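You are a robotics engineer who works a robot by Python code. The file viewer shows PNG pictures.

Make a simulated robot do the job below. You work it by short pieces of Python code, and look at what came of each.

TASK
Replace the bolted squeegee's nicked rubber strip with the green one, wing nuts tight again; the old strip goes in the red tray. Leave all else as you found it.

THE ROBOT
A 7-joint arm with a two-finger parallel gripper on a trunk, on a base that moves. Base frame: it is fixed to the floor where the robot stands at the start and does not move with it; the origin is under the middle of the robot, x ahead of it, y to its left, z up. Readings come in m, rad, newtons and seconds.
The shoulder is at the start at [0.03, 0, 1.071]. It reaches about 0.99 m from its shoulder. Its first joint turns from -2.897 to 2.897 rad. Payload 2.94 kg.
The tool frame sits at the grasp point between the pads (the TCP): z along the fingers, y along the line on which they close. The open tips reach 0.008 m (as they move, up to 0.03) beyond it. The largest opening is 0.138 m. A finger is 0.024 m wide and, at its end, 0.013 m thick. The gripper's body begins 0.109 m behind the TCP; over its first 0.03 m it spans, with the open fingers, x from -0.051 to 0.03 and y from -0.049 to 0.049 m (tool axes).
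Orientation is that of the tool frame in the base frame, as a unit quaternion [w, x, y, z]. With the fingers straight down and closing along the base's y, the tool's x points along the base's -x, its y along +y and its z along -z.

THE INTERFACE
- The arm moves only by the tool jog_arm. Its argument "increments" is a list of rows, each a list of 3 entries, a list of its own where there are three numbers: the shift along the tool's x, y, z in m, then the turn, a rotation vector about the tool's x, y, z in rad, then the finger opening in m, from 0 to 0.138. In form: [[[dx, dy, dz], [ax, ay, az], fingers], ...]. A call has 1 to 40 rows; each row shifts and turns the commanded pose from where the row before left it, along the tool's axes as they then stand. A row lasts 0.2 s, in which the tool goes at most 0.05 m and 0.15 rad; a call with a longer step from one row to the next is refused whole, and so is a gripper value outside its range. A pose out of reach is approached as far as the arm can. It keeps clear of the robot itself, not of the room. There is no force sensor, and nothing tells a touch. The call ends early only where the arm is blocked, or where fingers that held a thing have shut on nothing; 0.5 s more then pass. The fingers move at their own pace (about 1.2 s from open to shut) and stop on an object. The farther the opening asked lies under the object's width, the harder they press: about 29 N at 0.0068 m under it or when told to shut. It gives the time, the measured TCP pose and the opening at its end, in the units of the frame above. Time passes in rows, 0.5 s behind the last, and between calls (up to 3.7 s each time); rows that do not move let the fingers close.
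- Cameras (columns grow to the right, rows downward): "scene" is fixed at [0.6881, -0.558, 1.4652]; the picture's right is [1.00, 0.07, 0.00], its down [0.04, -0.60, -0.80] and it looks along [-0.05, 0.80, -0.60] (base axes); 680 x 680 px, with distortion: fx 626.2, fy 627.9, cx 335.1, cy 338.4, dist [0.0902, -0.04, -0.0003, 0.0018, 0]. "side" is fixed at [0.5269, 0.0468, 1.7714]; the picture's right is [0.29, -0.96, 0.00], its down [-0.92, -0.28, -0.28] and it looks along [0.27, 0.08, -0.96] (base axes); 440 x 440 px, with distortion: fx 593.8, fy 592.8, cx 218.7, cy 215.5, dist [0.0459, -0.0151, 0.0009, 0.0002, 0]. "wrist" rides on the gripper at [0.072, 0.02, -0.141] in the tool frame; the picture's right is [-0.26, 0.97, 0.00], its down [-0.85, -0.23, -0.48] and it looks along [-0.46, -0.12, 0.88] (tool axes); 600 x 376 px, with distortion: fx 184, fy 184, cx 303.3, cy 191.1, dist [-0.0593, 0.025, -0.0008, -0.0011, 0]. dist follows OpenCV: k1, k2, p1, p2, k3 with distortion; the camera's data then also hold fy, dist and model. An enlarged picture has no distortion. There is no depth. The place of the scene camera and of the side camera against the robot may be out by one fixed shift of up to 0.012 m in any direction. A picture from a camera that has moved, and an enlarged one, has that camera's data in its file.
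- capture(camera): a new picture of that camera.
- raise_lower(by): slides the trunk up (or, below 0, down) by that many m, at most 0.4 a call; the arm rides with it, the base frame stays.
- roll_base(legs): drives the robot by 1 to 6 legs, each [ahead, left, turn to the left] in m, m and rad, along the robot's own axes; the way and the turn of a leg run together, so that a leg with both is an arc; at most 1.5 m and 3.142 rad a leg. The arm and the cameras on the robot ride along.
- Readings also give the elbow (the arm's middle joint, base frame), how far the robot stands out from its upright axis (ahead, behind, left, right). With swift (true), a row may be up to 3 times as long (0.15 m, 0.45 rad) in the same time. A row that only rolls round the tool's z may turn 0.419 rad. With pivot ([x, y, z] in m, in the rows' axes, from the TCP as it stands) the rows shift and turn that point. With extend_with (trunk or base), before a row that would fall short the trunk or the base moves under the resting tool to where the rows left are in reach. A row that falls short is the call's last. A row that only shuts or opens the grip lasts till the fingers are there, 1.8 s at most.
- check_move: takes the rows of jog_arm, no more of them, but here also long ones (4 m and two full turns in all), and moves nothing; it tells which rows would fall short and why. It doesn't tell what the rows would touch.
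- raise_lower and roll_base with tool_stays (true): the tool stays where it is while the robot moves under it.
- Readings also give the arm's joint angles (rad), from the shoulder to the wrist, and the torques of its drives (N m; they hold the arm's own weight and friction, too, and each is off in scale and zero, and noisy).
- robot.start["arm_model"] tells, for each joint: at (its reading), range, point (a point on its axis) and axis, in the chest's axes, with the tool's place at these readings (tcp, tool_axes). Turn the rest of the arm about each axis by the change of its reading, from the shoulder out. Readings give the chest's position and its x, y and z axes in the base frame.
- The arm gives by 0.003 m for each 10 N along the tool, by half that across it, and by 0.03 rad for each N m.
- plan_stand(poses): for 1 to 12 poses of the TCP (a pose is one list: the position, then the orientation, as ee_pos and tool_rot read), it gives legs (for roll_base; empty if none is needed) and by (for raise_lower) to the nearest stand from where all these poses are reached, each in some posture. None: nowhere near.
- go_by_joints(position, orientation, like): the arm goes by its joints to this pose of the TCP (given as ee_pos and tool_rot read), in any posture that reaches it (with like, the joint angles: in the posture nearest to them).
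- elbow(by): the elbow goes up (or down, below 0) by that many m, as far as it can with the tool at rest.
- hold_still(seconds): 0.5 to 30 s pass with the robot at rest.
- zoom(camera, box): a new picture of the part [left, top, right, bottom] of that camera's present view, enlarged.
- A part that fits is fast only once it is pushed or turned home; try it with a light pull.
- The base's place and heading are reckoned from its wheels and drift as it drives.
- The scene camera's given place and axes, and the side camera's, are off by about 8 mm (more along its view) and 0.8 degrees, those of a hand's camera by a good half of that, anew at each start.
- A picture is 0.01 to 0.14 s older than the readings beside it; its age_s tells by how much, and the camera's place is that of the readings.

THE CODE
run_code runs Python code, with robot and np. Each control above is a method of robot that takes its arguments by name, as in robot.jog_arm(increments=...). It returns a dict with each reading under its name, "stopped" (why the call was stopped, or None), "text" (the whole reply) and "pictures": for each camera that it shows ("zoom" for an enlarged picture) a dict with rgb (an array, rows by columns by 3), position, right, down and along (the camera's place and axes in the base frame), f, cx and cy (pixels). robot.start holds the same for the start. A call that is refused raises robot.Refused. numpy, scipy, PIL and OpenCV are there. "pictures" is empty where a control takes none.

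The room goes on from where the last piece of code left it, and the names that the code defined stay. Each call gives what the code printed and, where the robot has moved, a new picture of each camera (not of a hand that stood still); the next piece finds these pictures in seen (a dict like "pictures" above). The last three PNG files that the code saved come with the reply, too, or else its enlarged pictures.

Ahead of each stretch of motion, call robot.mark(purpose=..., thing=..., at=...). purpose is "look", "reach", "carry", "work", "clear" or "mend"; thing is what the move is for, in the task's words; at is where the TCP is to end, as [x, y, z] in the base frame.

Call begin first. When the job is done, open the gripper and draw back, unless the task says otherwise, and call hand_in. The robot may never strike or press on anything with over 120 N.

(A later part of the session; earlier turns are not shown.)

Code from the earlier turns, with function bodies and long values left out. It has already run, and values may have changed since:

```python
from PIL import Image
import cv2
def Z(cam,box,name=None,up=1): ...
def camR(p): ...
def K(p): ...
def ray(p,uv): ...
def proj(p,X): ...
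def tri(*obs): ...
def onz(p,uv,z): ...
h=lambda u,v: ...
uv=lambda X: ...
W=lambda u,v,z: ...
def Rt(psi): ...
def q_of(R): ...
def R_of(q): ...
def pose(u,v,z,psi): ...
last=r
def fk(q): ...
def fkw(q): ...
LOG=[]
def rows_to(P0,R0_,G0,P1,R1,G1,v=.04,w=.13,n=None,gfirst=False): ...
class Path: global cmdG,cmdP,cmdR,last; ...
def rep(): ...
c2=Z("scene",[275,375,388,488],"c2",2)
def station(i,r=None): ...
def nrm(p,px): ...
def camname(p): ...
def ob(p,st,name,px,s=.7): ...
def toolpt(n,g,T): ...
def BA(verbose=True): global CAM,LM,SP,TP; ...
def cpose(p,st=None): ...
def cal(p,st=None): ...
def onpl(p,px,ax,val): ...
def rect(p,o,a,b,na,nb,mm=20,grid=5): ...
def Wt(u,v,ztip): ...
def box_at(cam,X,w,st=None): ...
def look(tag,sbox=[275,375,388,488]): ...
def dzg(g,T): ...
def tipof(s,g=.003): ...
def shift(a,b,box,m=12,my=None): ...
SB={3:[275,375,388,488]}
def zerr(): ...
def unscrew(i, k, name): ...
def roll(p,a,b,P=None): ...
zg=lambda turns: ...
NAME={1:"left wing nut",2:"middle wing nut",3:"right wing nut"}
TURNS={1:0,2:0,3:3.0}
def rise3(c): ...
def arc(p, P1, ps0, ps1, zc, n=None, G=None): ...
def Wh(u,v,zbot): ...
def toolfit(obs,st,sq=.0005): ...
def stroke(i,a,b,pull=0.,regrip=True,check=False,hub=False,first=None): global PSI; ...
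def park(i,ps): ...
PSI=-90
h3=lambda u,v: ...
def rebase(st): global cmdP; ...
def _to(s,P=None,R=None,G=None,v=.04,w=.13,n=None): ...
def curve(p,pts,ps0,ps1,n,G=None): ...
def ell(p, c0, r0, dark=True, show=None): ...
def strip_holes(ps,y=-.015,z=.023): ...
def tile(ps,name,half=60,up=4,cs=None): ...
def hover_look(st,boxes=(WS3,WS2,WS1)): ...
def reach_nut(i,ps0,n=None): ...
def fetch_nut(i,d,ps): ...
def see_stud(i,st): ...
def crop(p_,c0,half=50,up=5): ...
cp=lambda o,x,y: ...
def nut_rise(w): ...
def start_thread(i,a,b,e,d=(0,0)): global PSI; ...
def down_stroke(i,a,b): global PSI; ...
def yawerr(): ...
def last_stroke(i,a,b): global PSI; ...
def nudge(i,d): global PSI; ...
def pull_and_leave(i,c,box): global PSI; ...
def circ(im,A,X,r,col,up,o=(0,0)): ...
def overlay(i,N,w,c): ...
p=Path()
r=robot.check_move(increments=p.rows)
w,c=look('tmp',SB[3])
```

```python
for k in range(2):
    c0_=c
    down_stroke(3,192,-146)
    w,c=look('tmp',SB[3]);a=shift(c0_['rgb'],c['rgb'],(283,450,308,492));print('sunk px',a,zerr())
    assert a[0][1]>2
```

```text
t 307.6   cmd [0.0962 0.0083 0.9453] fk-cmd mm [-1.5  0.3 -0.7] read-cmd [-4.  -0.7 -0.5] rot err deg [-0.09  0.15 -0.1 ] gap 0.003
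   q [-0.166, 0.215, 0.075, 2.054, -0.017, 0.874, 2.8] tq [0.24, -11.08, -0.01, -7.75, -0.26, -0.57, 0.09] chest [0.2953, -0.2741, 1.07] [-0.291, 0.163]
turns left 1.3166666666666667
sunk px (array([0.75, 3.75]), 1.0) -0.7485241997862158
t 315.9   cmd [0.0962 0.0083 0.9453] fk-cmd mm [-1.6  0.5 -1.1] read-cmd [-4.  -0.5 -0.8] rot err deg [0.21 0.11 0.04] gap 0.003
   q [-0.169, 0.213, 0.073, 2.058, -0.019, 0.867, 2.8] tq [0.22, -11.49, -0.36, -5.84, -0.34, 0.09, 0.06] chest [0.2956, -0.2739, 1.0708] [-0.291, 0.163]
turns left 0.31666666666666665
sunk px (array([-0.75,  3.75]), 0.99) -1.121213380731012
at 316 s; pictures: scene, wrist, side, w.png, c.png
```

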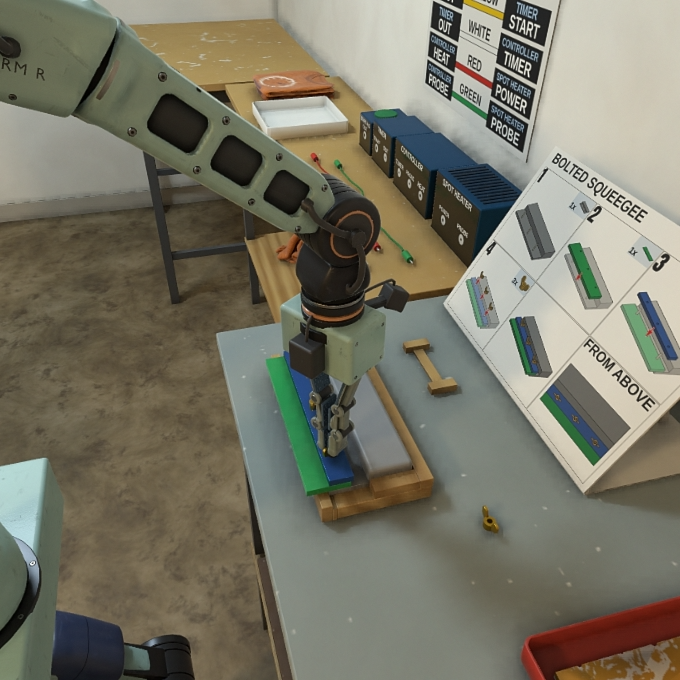

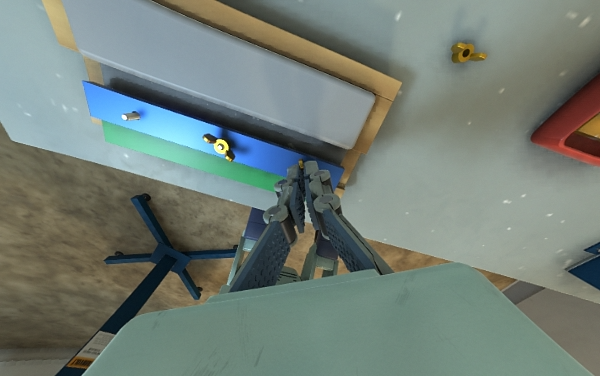

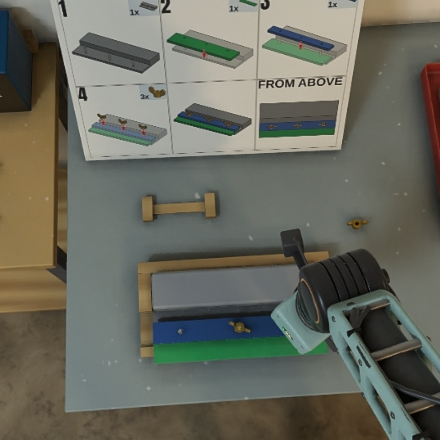

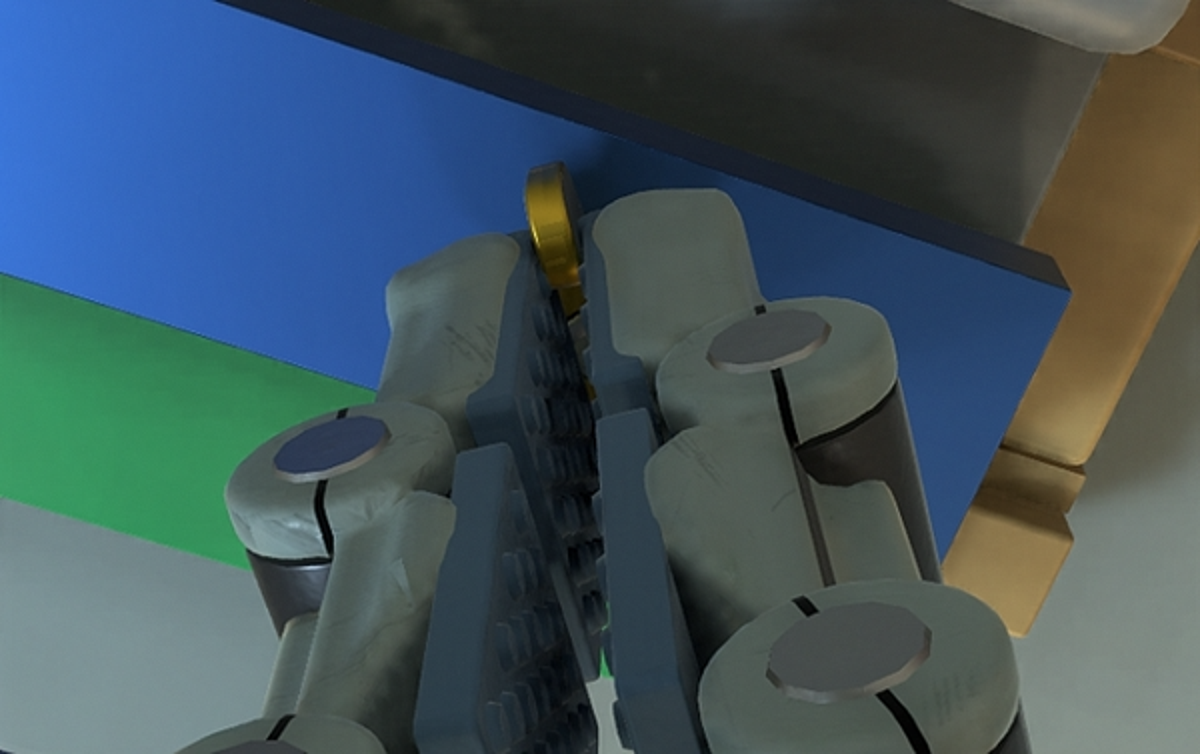

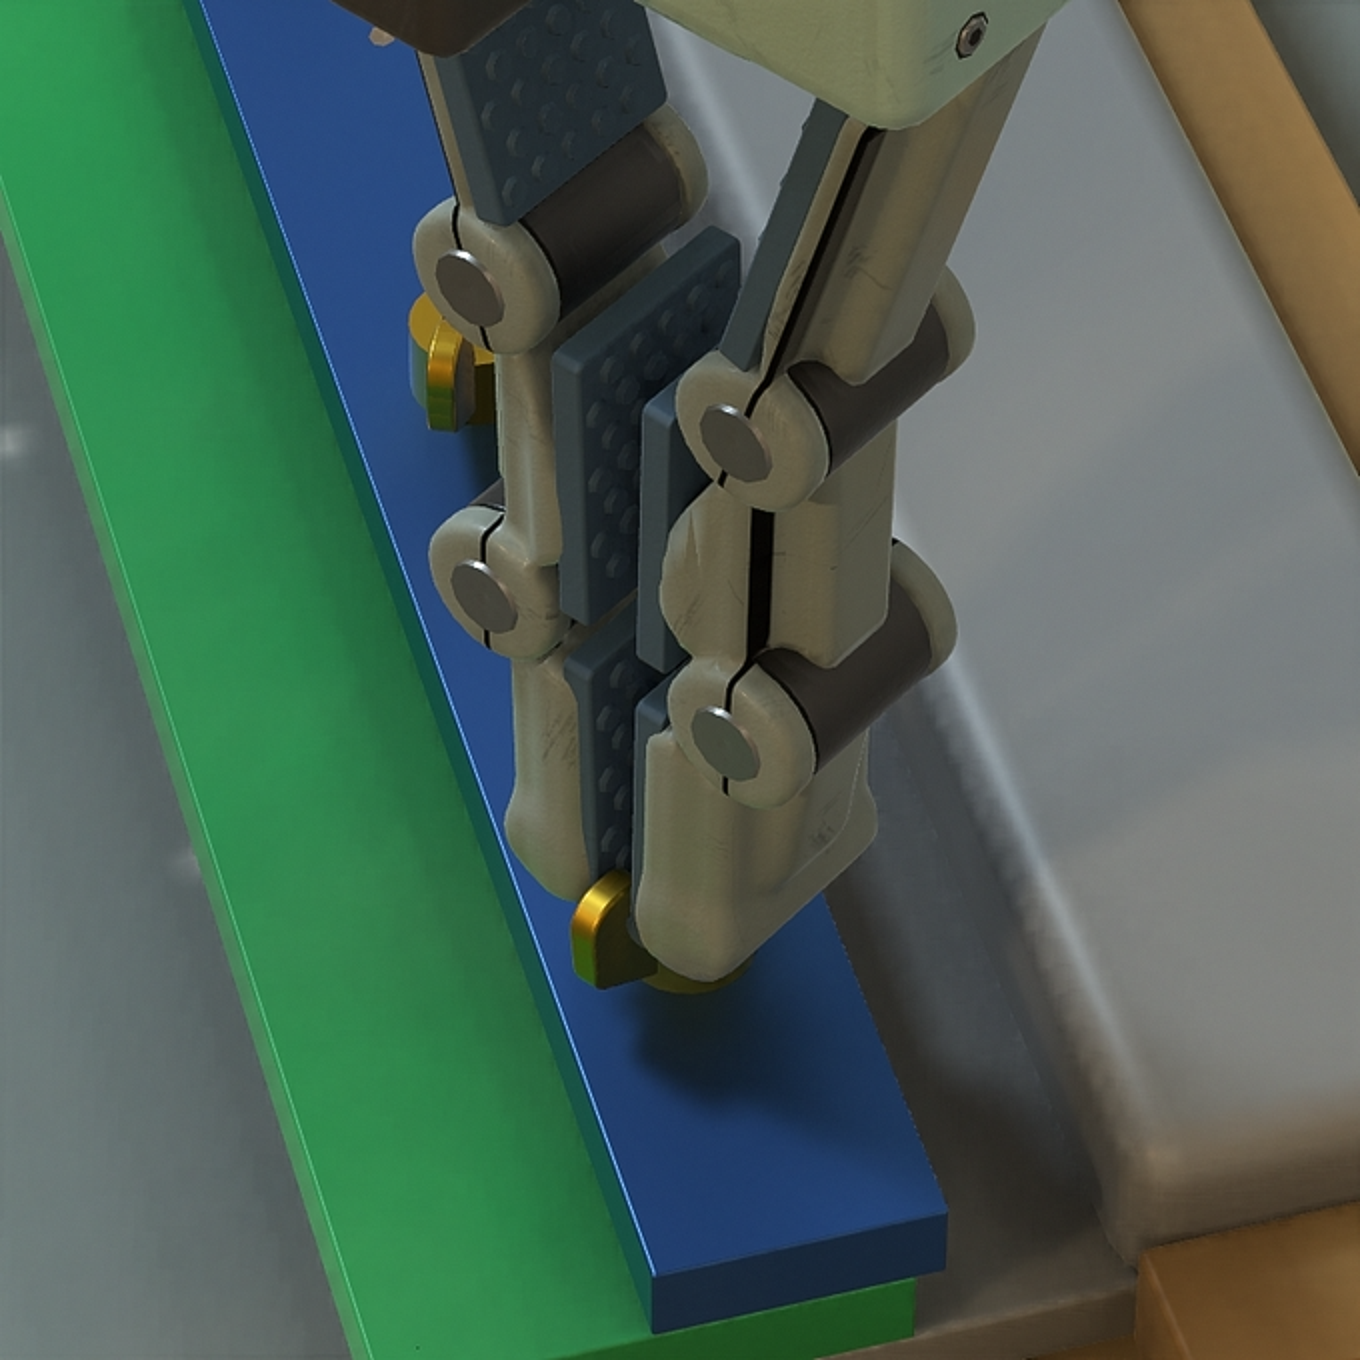

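```python
last_stroke(3,PSI+180,-88)
print(TURNS[3]*360,last['joint torques'][6],yawerr(),last['finger_gap'])
w,c=look('tmp',SB[3])
for L in LOG[-30:]:
    r=L[2];print(round(r.get('time',0),1) if 'time' in r else '',np.round(uv(L[0]),4),r['joint torques'][6],r['finger_gap'],round(r['joint angles'][6],2))
```

```text
t 321.0   cmd [0.0962 0.0083 0.9451] fk-cmd mm [-1.5  0.4 -1.2] read-cmd [-3.8 -0.6 -0.6] rot err deg [ 0.06 -0.07  0.07] gap 0.003
   q [-0.07, 0.218, 0.185, 2.056, -0.054, 0.871, 1.82] tq [-0.82, -11.79, 0.77, -6.43, 0.12, -0.3, 0.1] chest [0.2955, -0.2742, 1.0708] [-0.291, 0.163]
-8.00000000000001 0.1 0.07442668849353994 0.003
233.1 [0.0099 0.0085 0.9391] 0.04 0.0139 -0.9
236.1 [0.0109 0.0084 0.9384] 0.08 0.0139 2.85
244.4 [0.0104 0.0088 0.9461] 0.04 0.0031 2.85
252.7 [0.0104 0.0088 0.9452] 0.05 0.0031 2.84
261.0 [0.0104 0.0088 0.9452] 0.05 0.0031 2.85
265.8 [0.0104 0.0088 0.945 ] 0.03 0.0031 1.52
266.6 [0.0104 0.0088 0.945 ] 0.12 0.0031 1.69
267.3 [0.0104 0.0088 0.945 ] 0.12 0.0031 1.85
267.9 [0.0104 0.0088 0.945 ] 0.15 0.0031 1.93
268.4 [0.0104 0.0088 0.945 ] 0.16 0.0031 2.01
268.9 [0.0104 0.0088 0.945 ] 0.14 0.0031 2.09
269.5 [0.0104 0.0088 0.945 ] 0.26 0.0031 2.17
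270.0 [0.0104 0.0088 0.945 ] 0.26 0.0031 2.22
270.5 [0.0104 0.0088 0.945 ] 0.18 0.0031 2.27
271.0 [0.0104 0.0088 0.945 ] 0.31 0.0033 2.31
271.6 [0.0104 0.0088 0.945 ] 0.27 0.0033 2.37
272.1 [0.0104 0.0088 0.945 ] 0.42 0.0033 2.43
272.6 [0.0104 0.0088 0.945 ] 0.45 0.0033 2.5
273.1 [0.0104 0.0088 0.945 ] 0.5 0.0033 2.56
273.6 [0.0104 0.0088 0.9472] 0.09 0.0033 2.55
275.0 [0.0104 0.0088 0.9672] -0.01 0.0256 2.54
281.3 [0.2111 0.0653 0.8915] -0.02 0.0256 -1.3
282.4 [0.2119 0.0649 0.8911] 0.01 0.0139 -1.31
285.9 [0.0955 0.0087 0.9516] 0.05 0.0139 -1.29
287.9 [0.0966 0.0082 0.9394] 0.03 0.0139 -1.28
291.2 [0.0963 0.0084 0.9387] 0.01 0.0139 2.86
299.3 [0.0962 0.0083 0.9461] 0.07 0.003 2.81
307.6 [0.0962 0.0083 0.9453] 0.09 0.003 2.8
315.9 [0.0962 0.0083 0.9453] 0.06 0.003 2.8
321.0 [0.0962 0.0083 0.9451] 0.1 0.003 1.82
at 321 s; pictures: scene, wrist, side, w.png, c.png
```

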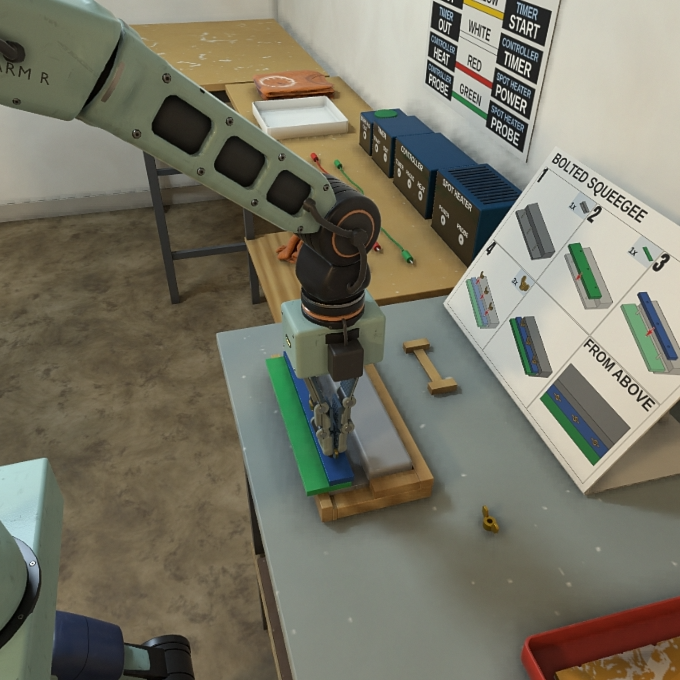

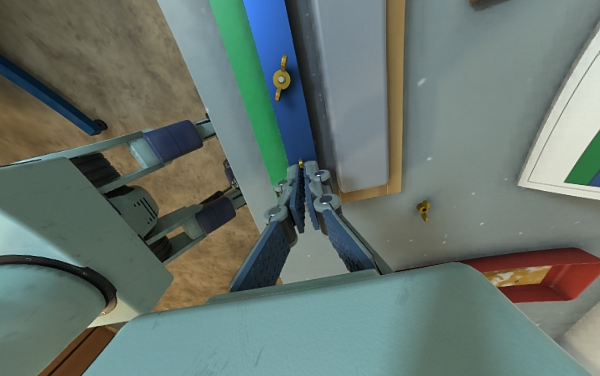

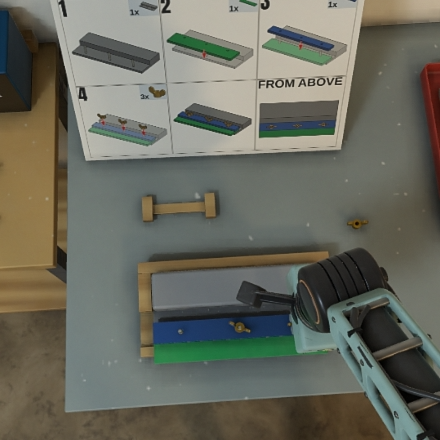

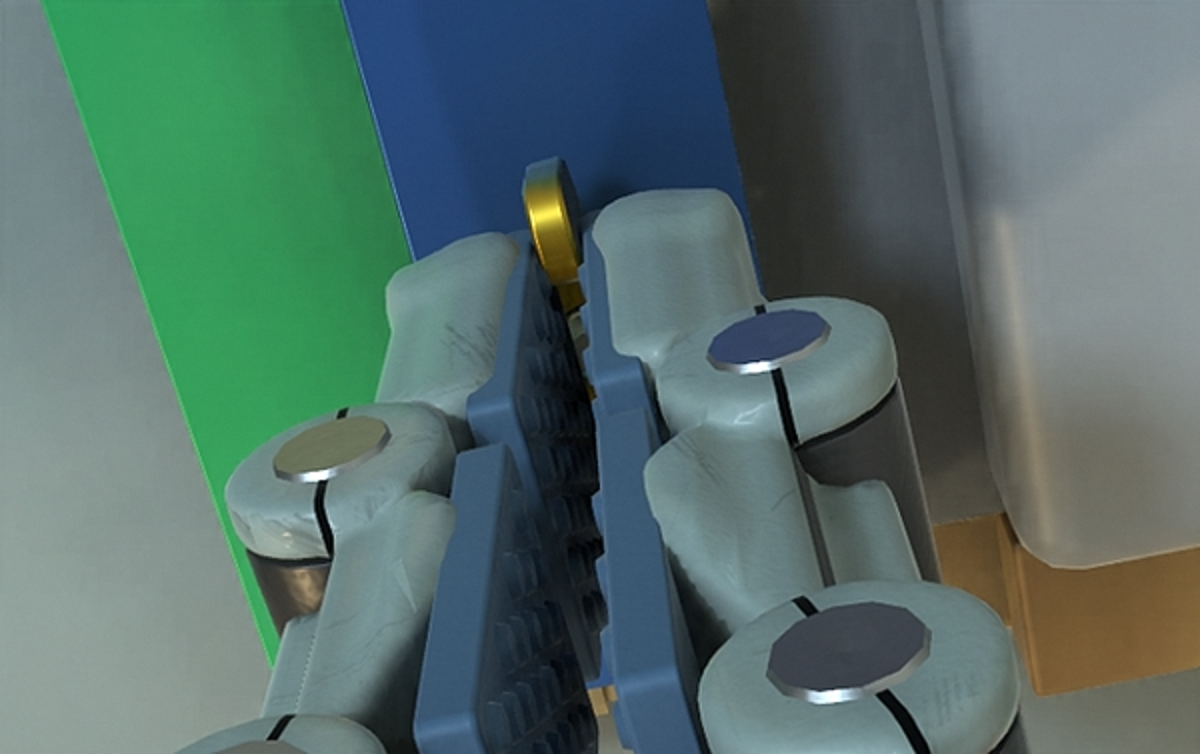

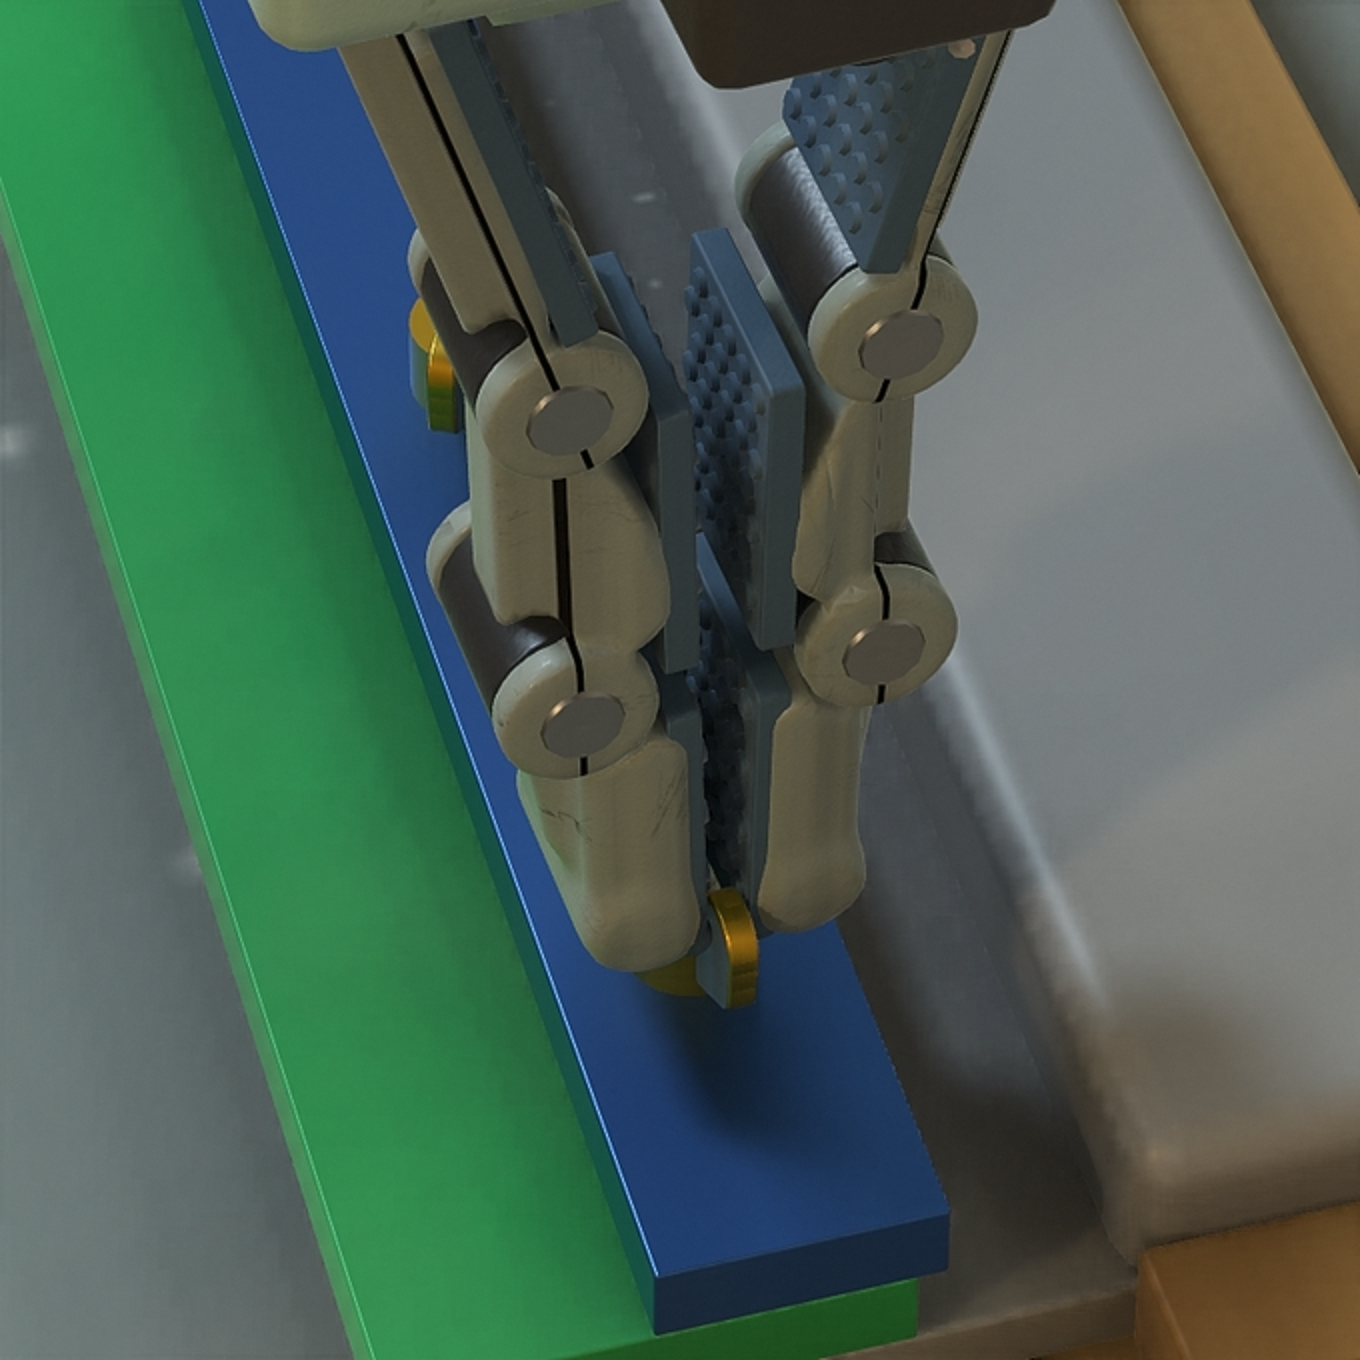

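```python
def tighten(i,lim):
    while True:
        t=last['joint torques'][6]
        if t>=.48 or last['finger_gap']>.0045 or last['stopped']: return True
        d=15 if t<.2 else 10 if t<.33 else 5
        d=min(d,PSI-lim)
        if d<2: return False
        nudge(i,d)
print(tighten(3,-148))
w,c=look('tmp',SB[3])
```

```text
t 322.0   cmd [0.0962 0.0083 0.9451] fk-cmd mm [-1.8  0.3 -0.9] read-cmd [-3.8 -0.6 -0.6] rot err deg [ 0.11 -0.15  0.47] gap 0.003
   q [-0.106, 0.216, 0.147, 2.056, -0.045, 0.871, 2.068] tq [-0.43, -11.67, 0.54, -6.58, 0.28, -0.21, 0.24] chest [0.2955, -0.2742, 1.0708] [-0.291, 0.163]
   psi -103 left deg -23.0 torque 0.24 yaw lag 0.47 gap 0.003
t 322.8   cmd [0.0962 0.0083 0.9451] fk-cmd mm [-2.1  0.6 -1.2] read-cmd [-3.9 -0.6 -0.6] rot err deg [ 0.17 -0.13  0.5 ] gap 0.0038
   q [-0.129, 0.216, 0.122, 2.056, -0.038, 0.869, 2.236] tq [-0.43, -11.76, 0.44, -6.52, 0.26, -0.32, 0.36] chest [0.2955, -0.2742, 1.0708] [-0.291, 0.163]
   psi -113 left deg -33.0 torque 0.36 yaw lag 0.5 gap 0.0038
t 323.4   cmd [0.0962 0.0083 0.9451] fk-cmd mm [-1.3  0.9 -0.9] read-cmd [-3.9 -0.6 -0.6] rot err deg [ 0.24 -0.25  0.56] gap 0.0038
   q [-0.141, 0.215, 0.108, 2.056, -0.037, 0.869, 2.32] tq [0.34, -11.88, 0.32, -6.38, 0.43, -0.37, 0.36] chest [0.2955, -0.2741, 1.0708] [-0.291, 0.163]
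   psi -118 left deg -38.0 torque 0.36 yaw lag 0.56 gap 0.0038
t 323.9   cmd [0.0962 0.0083 0.9451] fk-cmd mm [-1.3  0.5 -1.3] read-cmd [-3.9 -0.5 -0.6] rot err deg [-0.1  -0.16  0.56] gap 0.0038
   q [-0.15, 0.218, 0.096, 2.053, -0.03, 0.874, 2.4] tq [-0.27, -11.71, 0.04, -6.55, 0.19, -0.23, 0.51] chest [0.2957, -0.2739, 1.071] [-0.291, 0.163]
   psi -123 left deg -43.0 torque 0.51 yaw lag 0.56 gap 0.0038
True
at 324 s; pictures: scene, wrist, side, w.png, c.png
```

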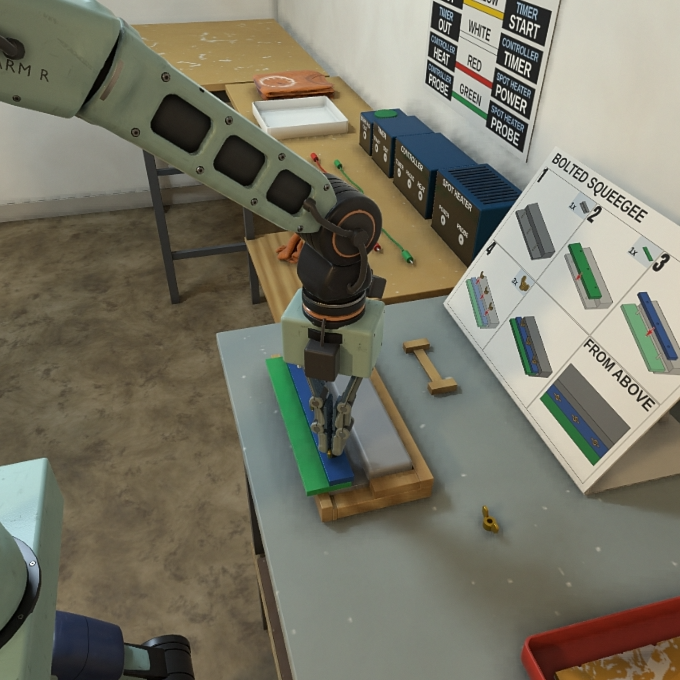

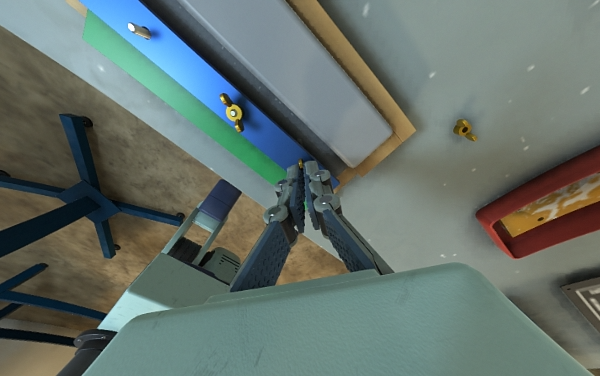

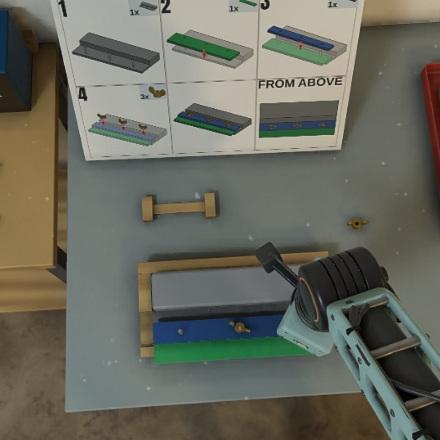

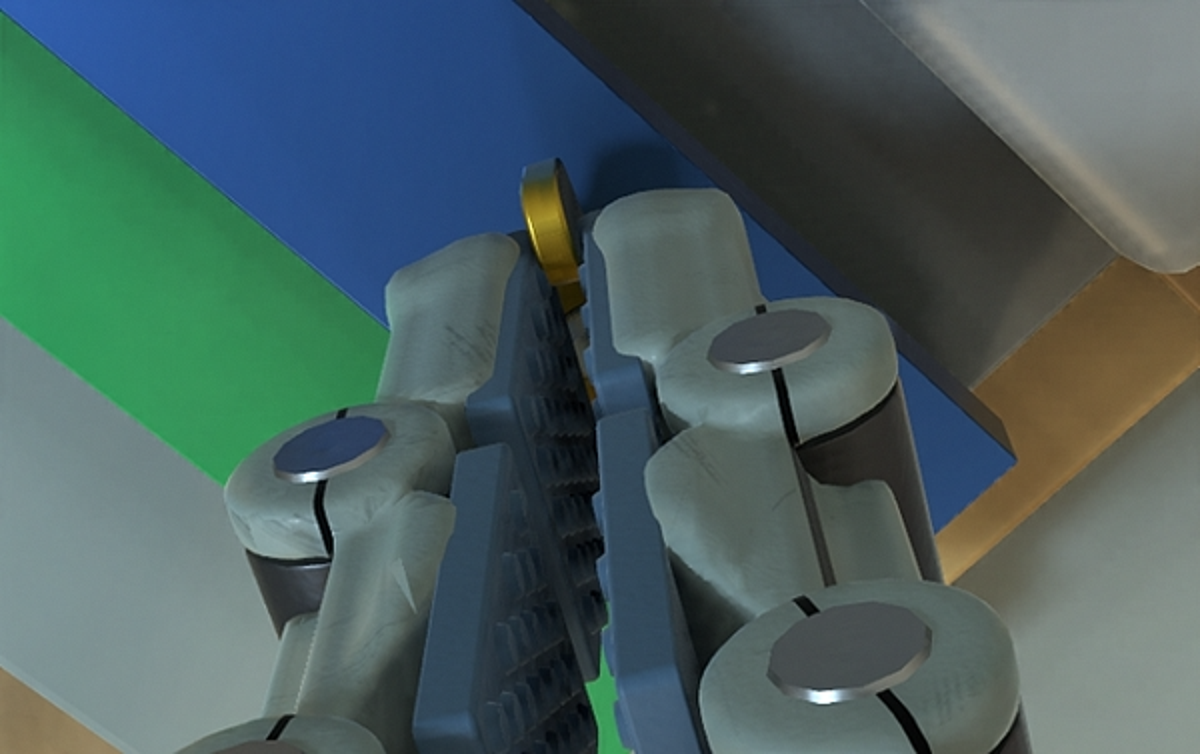

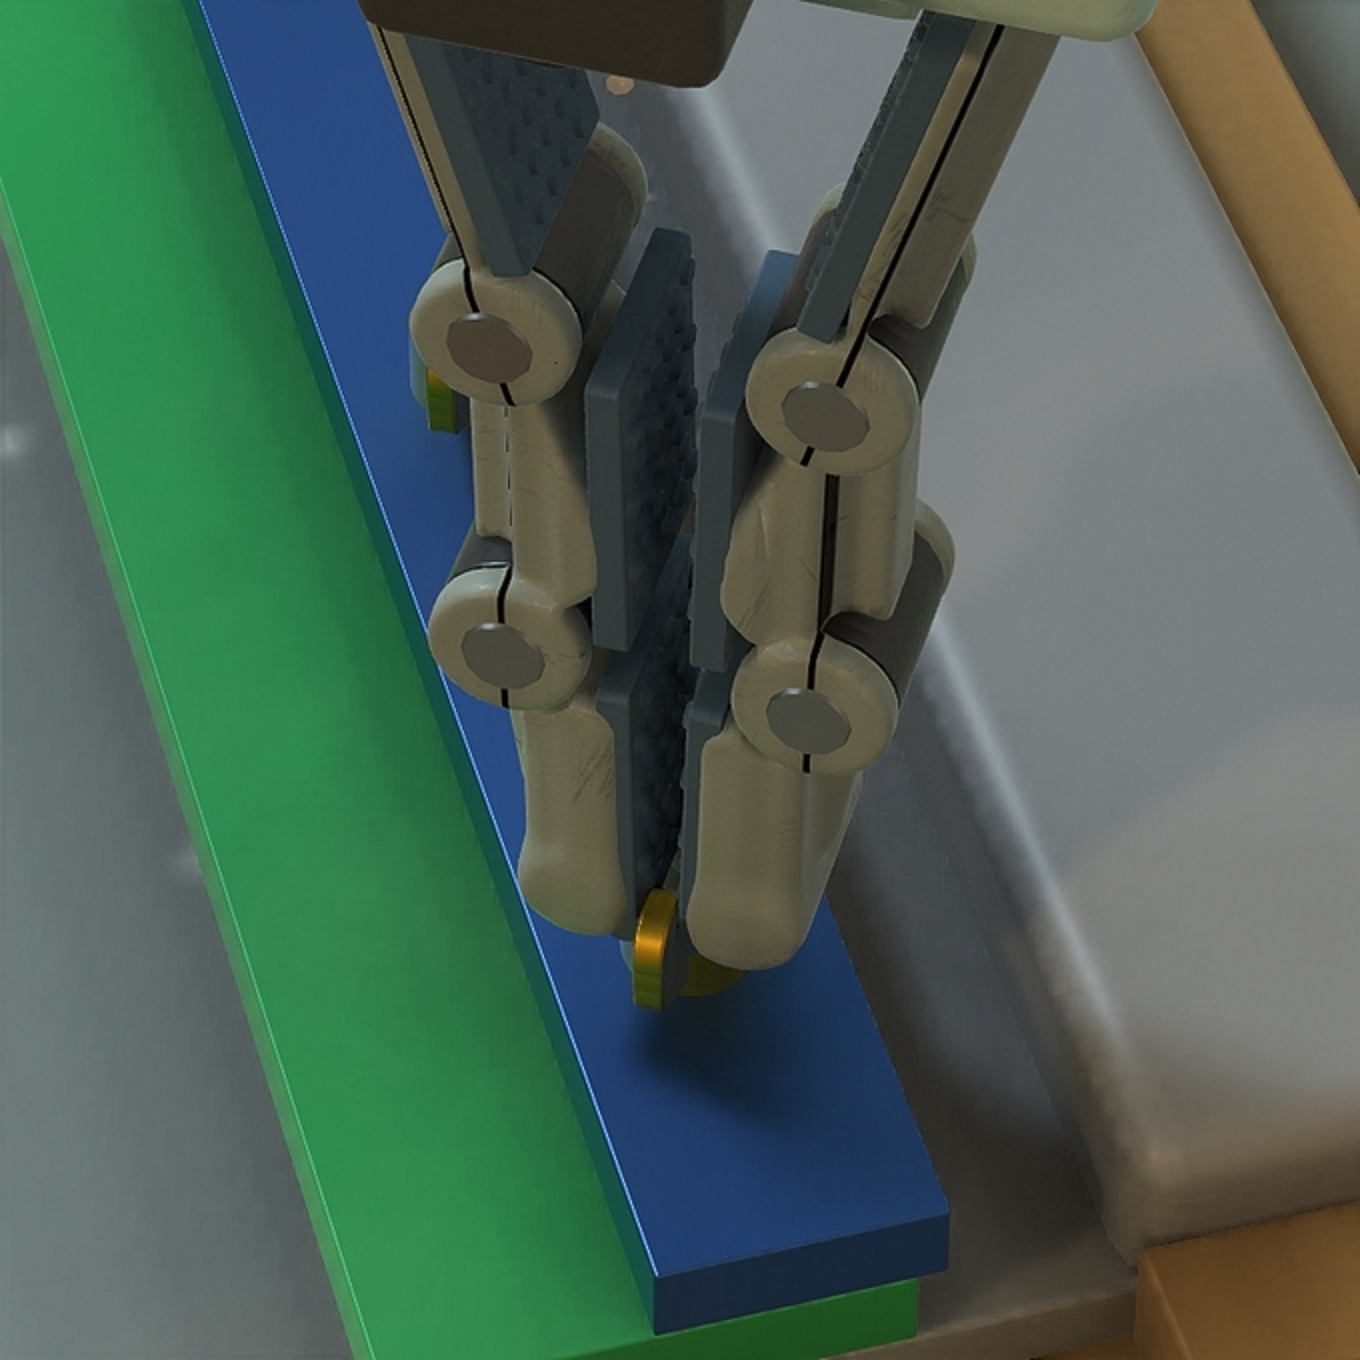

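```python
def psi_of(R):
    best=min(np.arange(-180,180,.5),key=lambda a:np.linalg.norm(Rt(a)-R));return best
for L in LOG[:42]:
    r=L[2];print(round(r['time'],1),np.round(uv(L[0]),4),psi_of(L[1]),r['joint torques'][6],r['finger_gap'],round(r['joint angles'][6],2))
A=cv2.resize(c2['rgb'][400:520,290:410],None,fx=7,fy=7,interpolation=cv2.INTER_CUBIC);B=cv2.resize(c['rgb'][400:520,290:410],None,fx=7,fy=7,interpolation=cv2.INTER_CUBIC)
g=lambda x:(255*(x/255.)**.6).astype('u1')
Image.fromarray(g(np.hstack([A,B]))).save('k.png')
print(shift(c2['rgb'],c['rgb'],(310,590,490,660)))
```

```text
6.1 [ 0.0853 -0.      0.975 ] -90.0 -0.02 0.0197 1.86
7.3 [0.0947 0.0084 0.9467] -90.0 0.01 0.0197 1.83
8.3 [0.0947 0.0088 0.9472] -90.0 -0.05 0.0031 1.83
13.3 [0.0947 0.0088 0.9482] 90.0 -0.04 0.0031 -1.21
16.0 [0.0947 0.0088 0.9477] -90.0 0.05 0.0422 1.82
19.1 [0.0948 0.0088 0.9468] 90.0 -0.04 0.0033 -1.2
24.4 [0.0948 0.0088 0.9468] 90.0 0.01 0.0033 -1.19
29.9 [0.0948 0.0088 0.9468] 90.0 -0.05 0.0033 -1.19
35.3 [0.0948 0.0088 0.9473] 90.0 -0.03 0.0033 -1.18
40.8 [0.0948 0.0088 0.9478] 90.0 -0.04 0.0033 -1.19
47.6 [0.0948 0.0088 0.9486] -180.0 -0.05 0.0033 -2.65
55.5 [0.0948 0.0088 0.9496] -180.0 0.05 0.0033 -2.66
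56.2 [0.0948 0.0088 0.952 ] -180.0 0.04 0.0033 -2.66
57.8 [0.21   0.065  0.8986] 90.0 0.03 0.0 -2.42
59.5 [0.0948 0.0088 0.9396] -180.0 0.02 0.0279 -2.64
60.4 [0.0947 0.0085 0.9384] -180.0 -0.02 0.014 -2.65
61.1 [0.0947 0.0085 0.9424] -180.0 -0.04 0.014 -2.66
61.9 [0.0947 0.0085 0.9454] -180.0 -0.02 0.014 -2.66
62.9 [0.0947 0.0085 0.9484] -180.0 -0.04 0.014 -2.67
63.9 [0.0947 0.0085 0.9554] -180.0 -0.01 0.014 -2.68
67.3 [0.2101 0.0647 0.8891] 90.0 0.06 0.014 -1.42
68.6 [0.2101 0.0647 0.9271] 90.0 0.03 0.0243 -1.45
74.1 [0.0099 0.0084 0.9436] -90.0 0.01 0.0243 2.04
78.4 [0.0099 0.0086 0.9443] -158.0 -0.04 0.0033 -2.57
86.7 [0.0099 0.0086 0.9444] -158.0 -0.03 0.0033 -2.6
94.9 [0.0099 0.0086 0.9448] -158.0 -0.04 0.0033 -2.6
103.2 [0.0099 0.0086 0.9458] -158.0 -0.03 0.0033 -2.61
108.7 [0.0099 0.0087 0.939 ] -180.0 0.0 0.0139 -2.28
109.3 [0.0099 0.0087 0.942 ] -180.0 0.01 0.0139 -2.28
114.5 [0.2101 0.115  0.8885] 90.0 -0.03 0.0139 -1.32
115.8 [0.2101 0.115  0.9265] 90.0 -0.05 0.0245 -1.36
121.0 [-0.0751  0.0085  0.9432] -90.0 -0.05 0.0245 2.24
125.1 [-0.0757  0.0086  0.9432] -154.0 -0.03 0.0032 -2.34
132.9 [-0.0757  0.0086  0.9433] -154.0 0.04 0.0032 -2.35
140.8 [-0.0757  0.0086  0.9437] -154.0 -0.05 0.0032 -2.35
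148.9 [-0.0757  0.0086  0.9447] -154.0 -0.05 0.0032 -2.36
153.9 [-0.0757  0.0089  0.9374] 170.0 -0.03 0.0141 -1.81
154.5 [-0.0757  0.0089  0.9404] 170.0 -0.05 0.0141 -1.81
160.2 [0.2101 0.165  0.8877] 90.0 0.04 0.0141 -1.21
160.8 [0.2101 0.165  0.8861] 90.0 0.0 0.0141 -1.21
162.1 [0.2101 0.165  0.9241] 90.0 -0.06 0.0245 -1.23
165.5 [0.0097 0.0089 0.9265] 90.0 0.03 0.0362 -0.77
(array([-1.5,  3.5]), 0.72)
at 324 s; pictures: k.png
```

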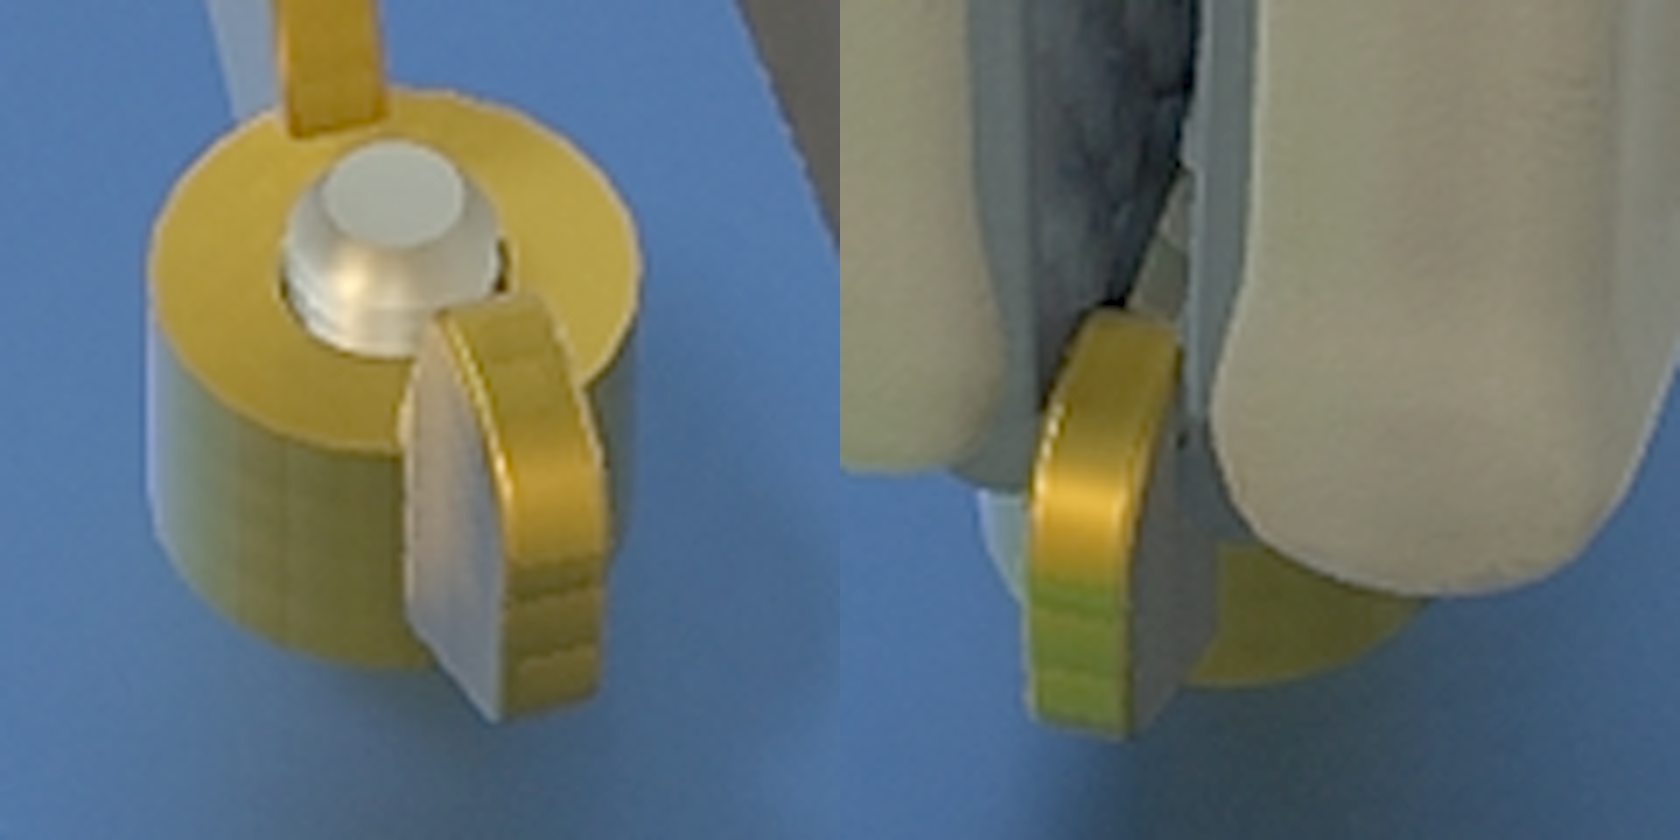

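```python
pull_and_leave(3,c,(314,470,340,508))
OFF=np.array([.0011,.0004,.0022])
w,c=reach_nut(1,PSI)
c3f=Z("scene",SB[3])
A=cv2.resize(c2['rgb'][400:520,290:410],None,fx=7,fy=7,interpolation=cv2.INTER_CUBIC);B=cv2.resize(c3f['rgb'][400:520,290:410],None,fx=7,fy=7,interpolation=cv2.INTER_CUBIC)
Image.fromarray(g(np.hstack([A,B]))).save('k.png')
```

```text
t 324.5   cmd [0.0962 0.0083 0.9473] fk-cmd mm [-2.   0.1 -3. ] read-cmd [-3.9 -0.5 -2.8] rot err deg [-0.05 -0.13  0.3 ] gap 0.0034
   q [-0.15, 0.216, 0.098, 2.054, -0.03, 0.874, 2.389] tq [0.36, -13.52, 0.79, -7.86, -0.09, -0.14, 0.12] chest [0.2961, -0.2736, 1.0708] [-0.291, 0.163]
nut shift under pull (array([-0.5,  0. ]), 0.99)
t 325.9   cmd [0.0962 0.0083 0.9673] fk-cmd mm [-0.8 -0.  -1.8] read-cmd [-3.2 -1.1 -0.4] rot err deg [-0.06 -0.13  0.11] gap 0.0258
   q [-0.148, 0.182, 0.096, 2.028, -0.024, 0.934, 2.384] tq [-0.45, -12.22, 0.87, -8.04, 0.03, -0.15, -0.01] chest [0.2958, -0.2738, 1.0709] [-0.291, 0.163]
t 332.1   cmd [0.211  0.1635 0.8915] fk-cmd mm [-0.8  0.  -1.1] read-cmd [-2.8  0.4 -2.2] rot err deg [-0.17  0.16 -0.01] gap 0.0258
   q [0.459, 0.721, 0.613, 1.56, -0.461, 1.012, -1.285] tq [-0.39, -19.27, 4.45, -7.16, 0.05, -0.25, 0.04] chest [0.2951, -0.2742, 1.0704] [-0.291, 0.163]
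at 332 s; pictures: scene, wrist, side, w.png, c.png, k.png
```

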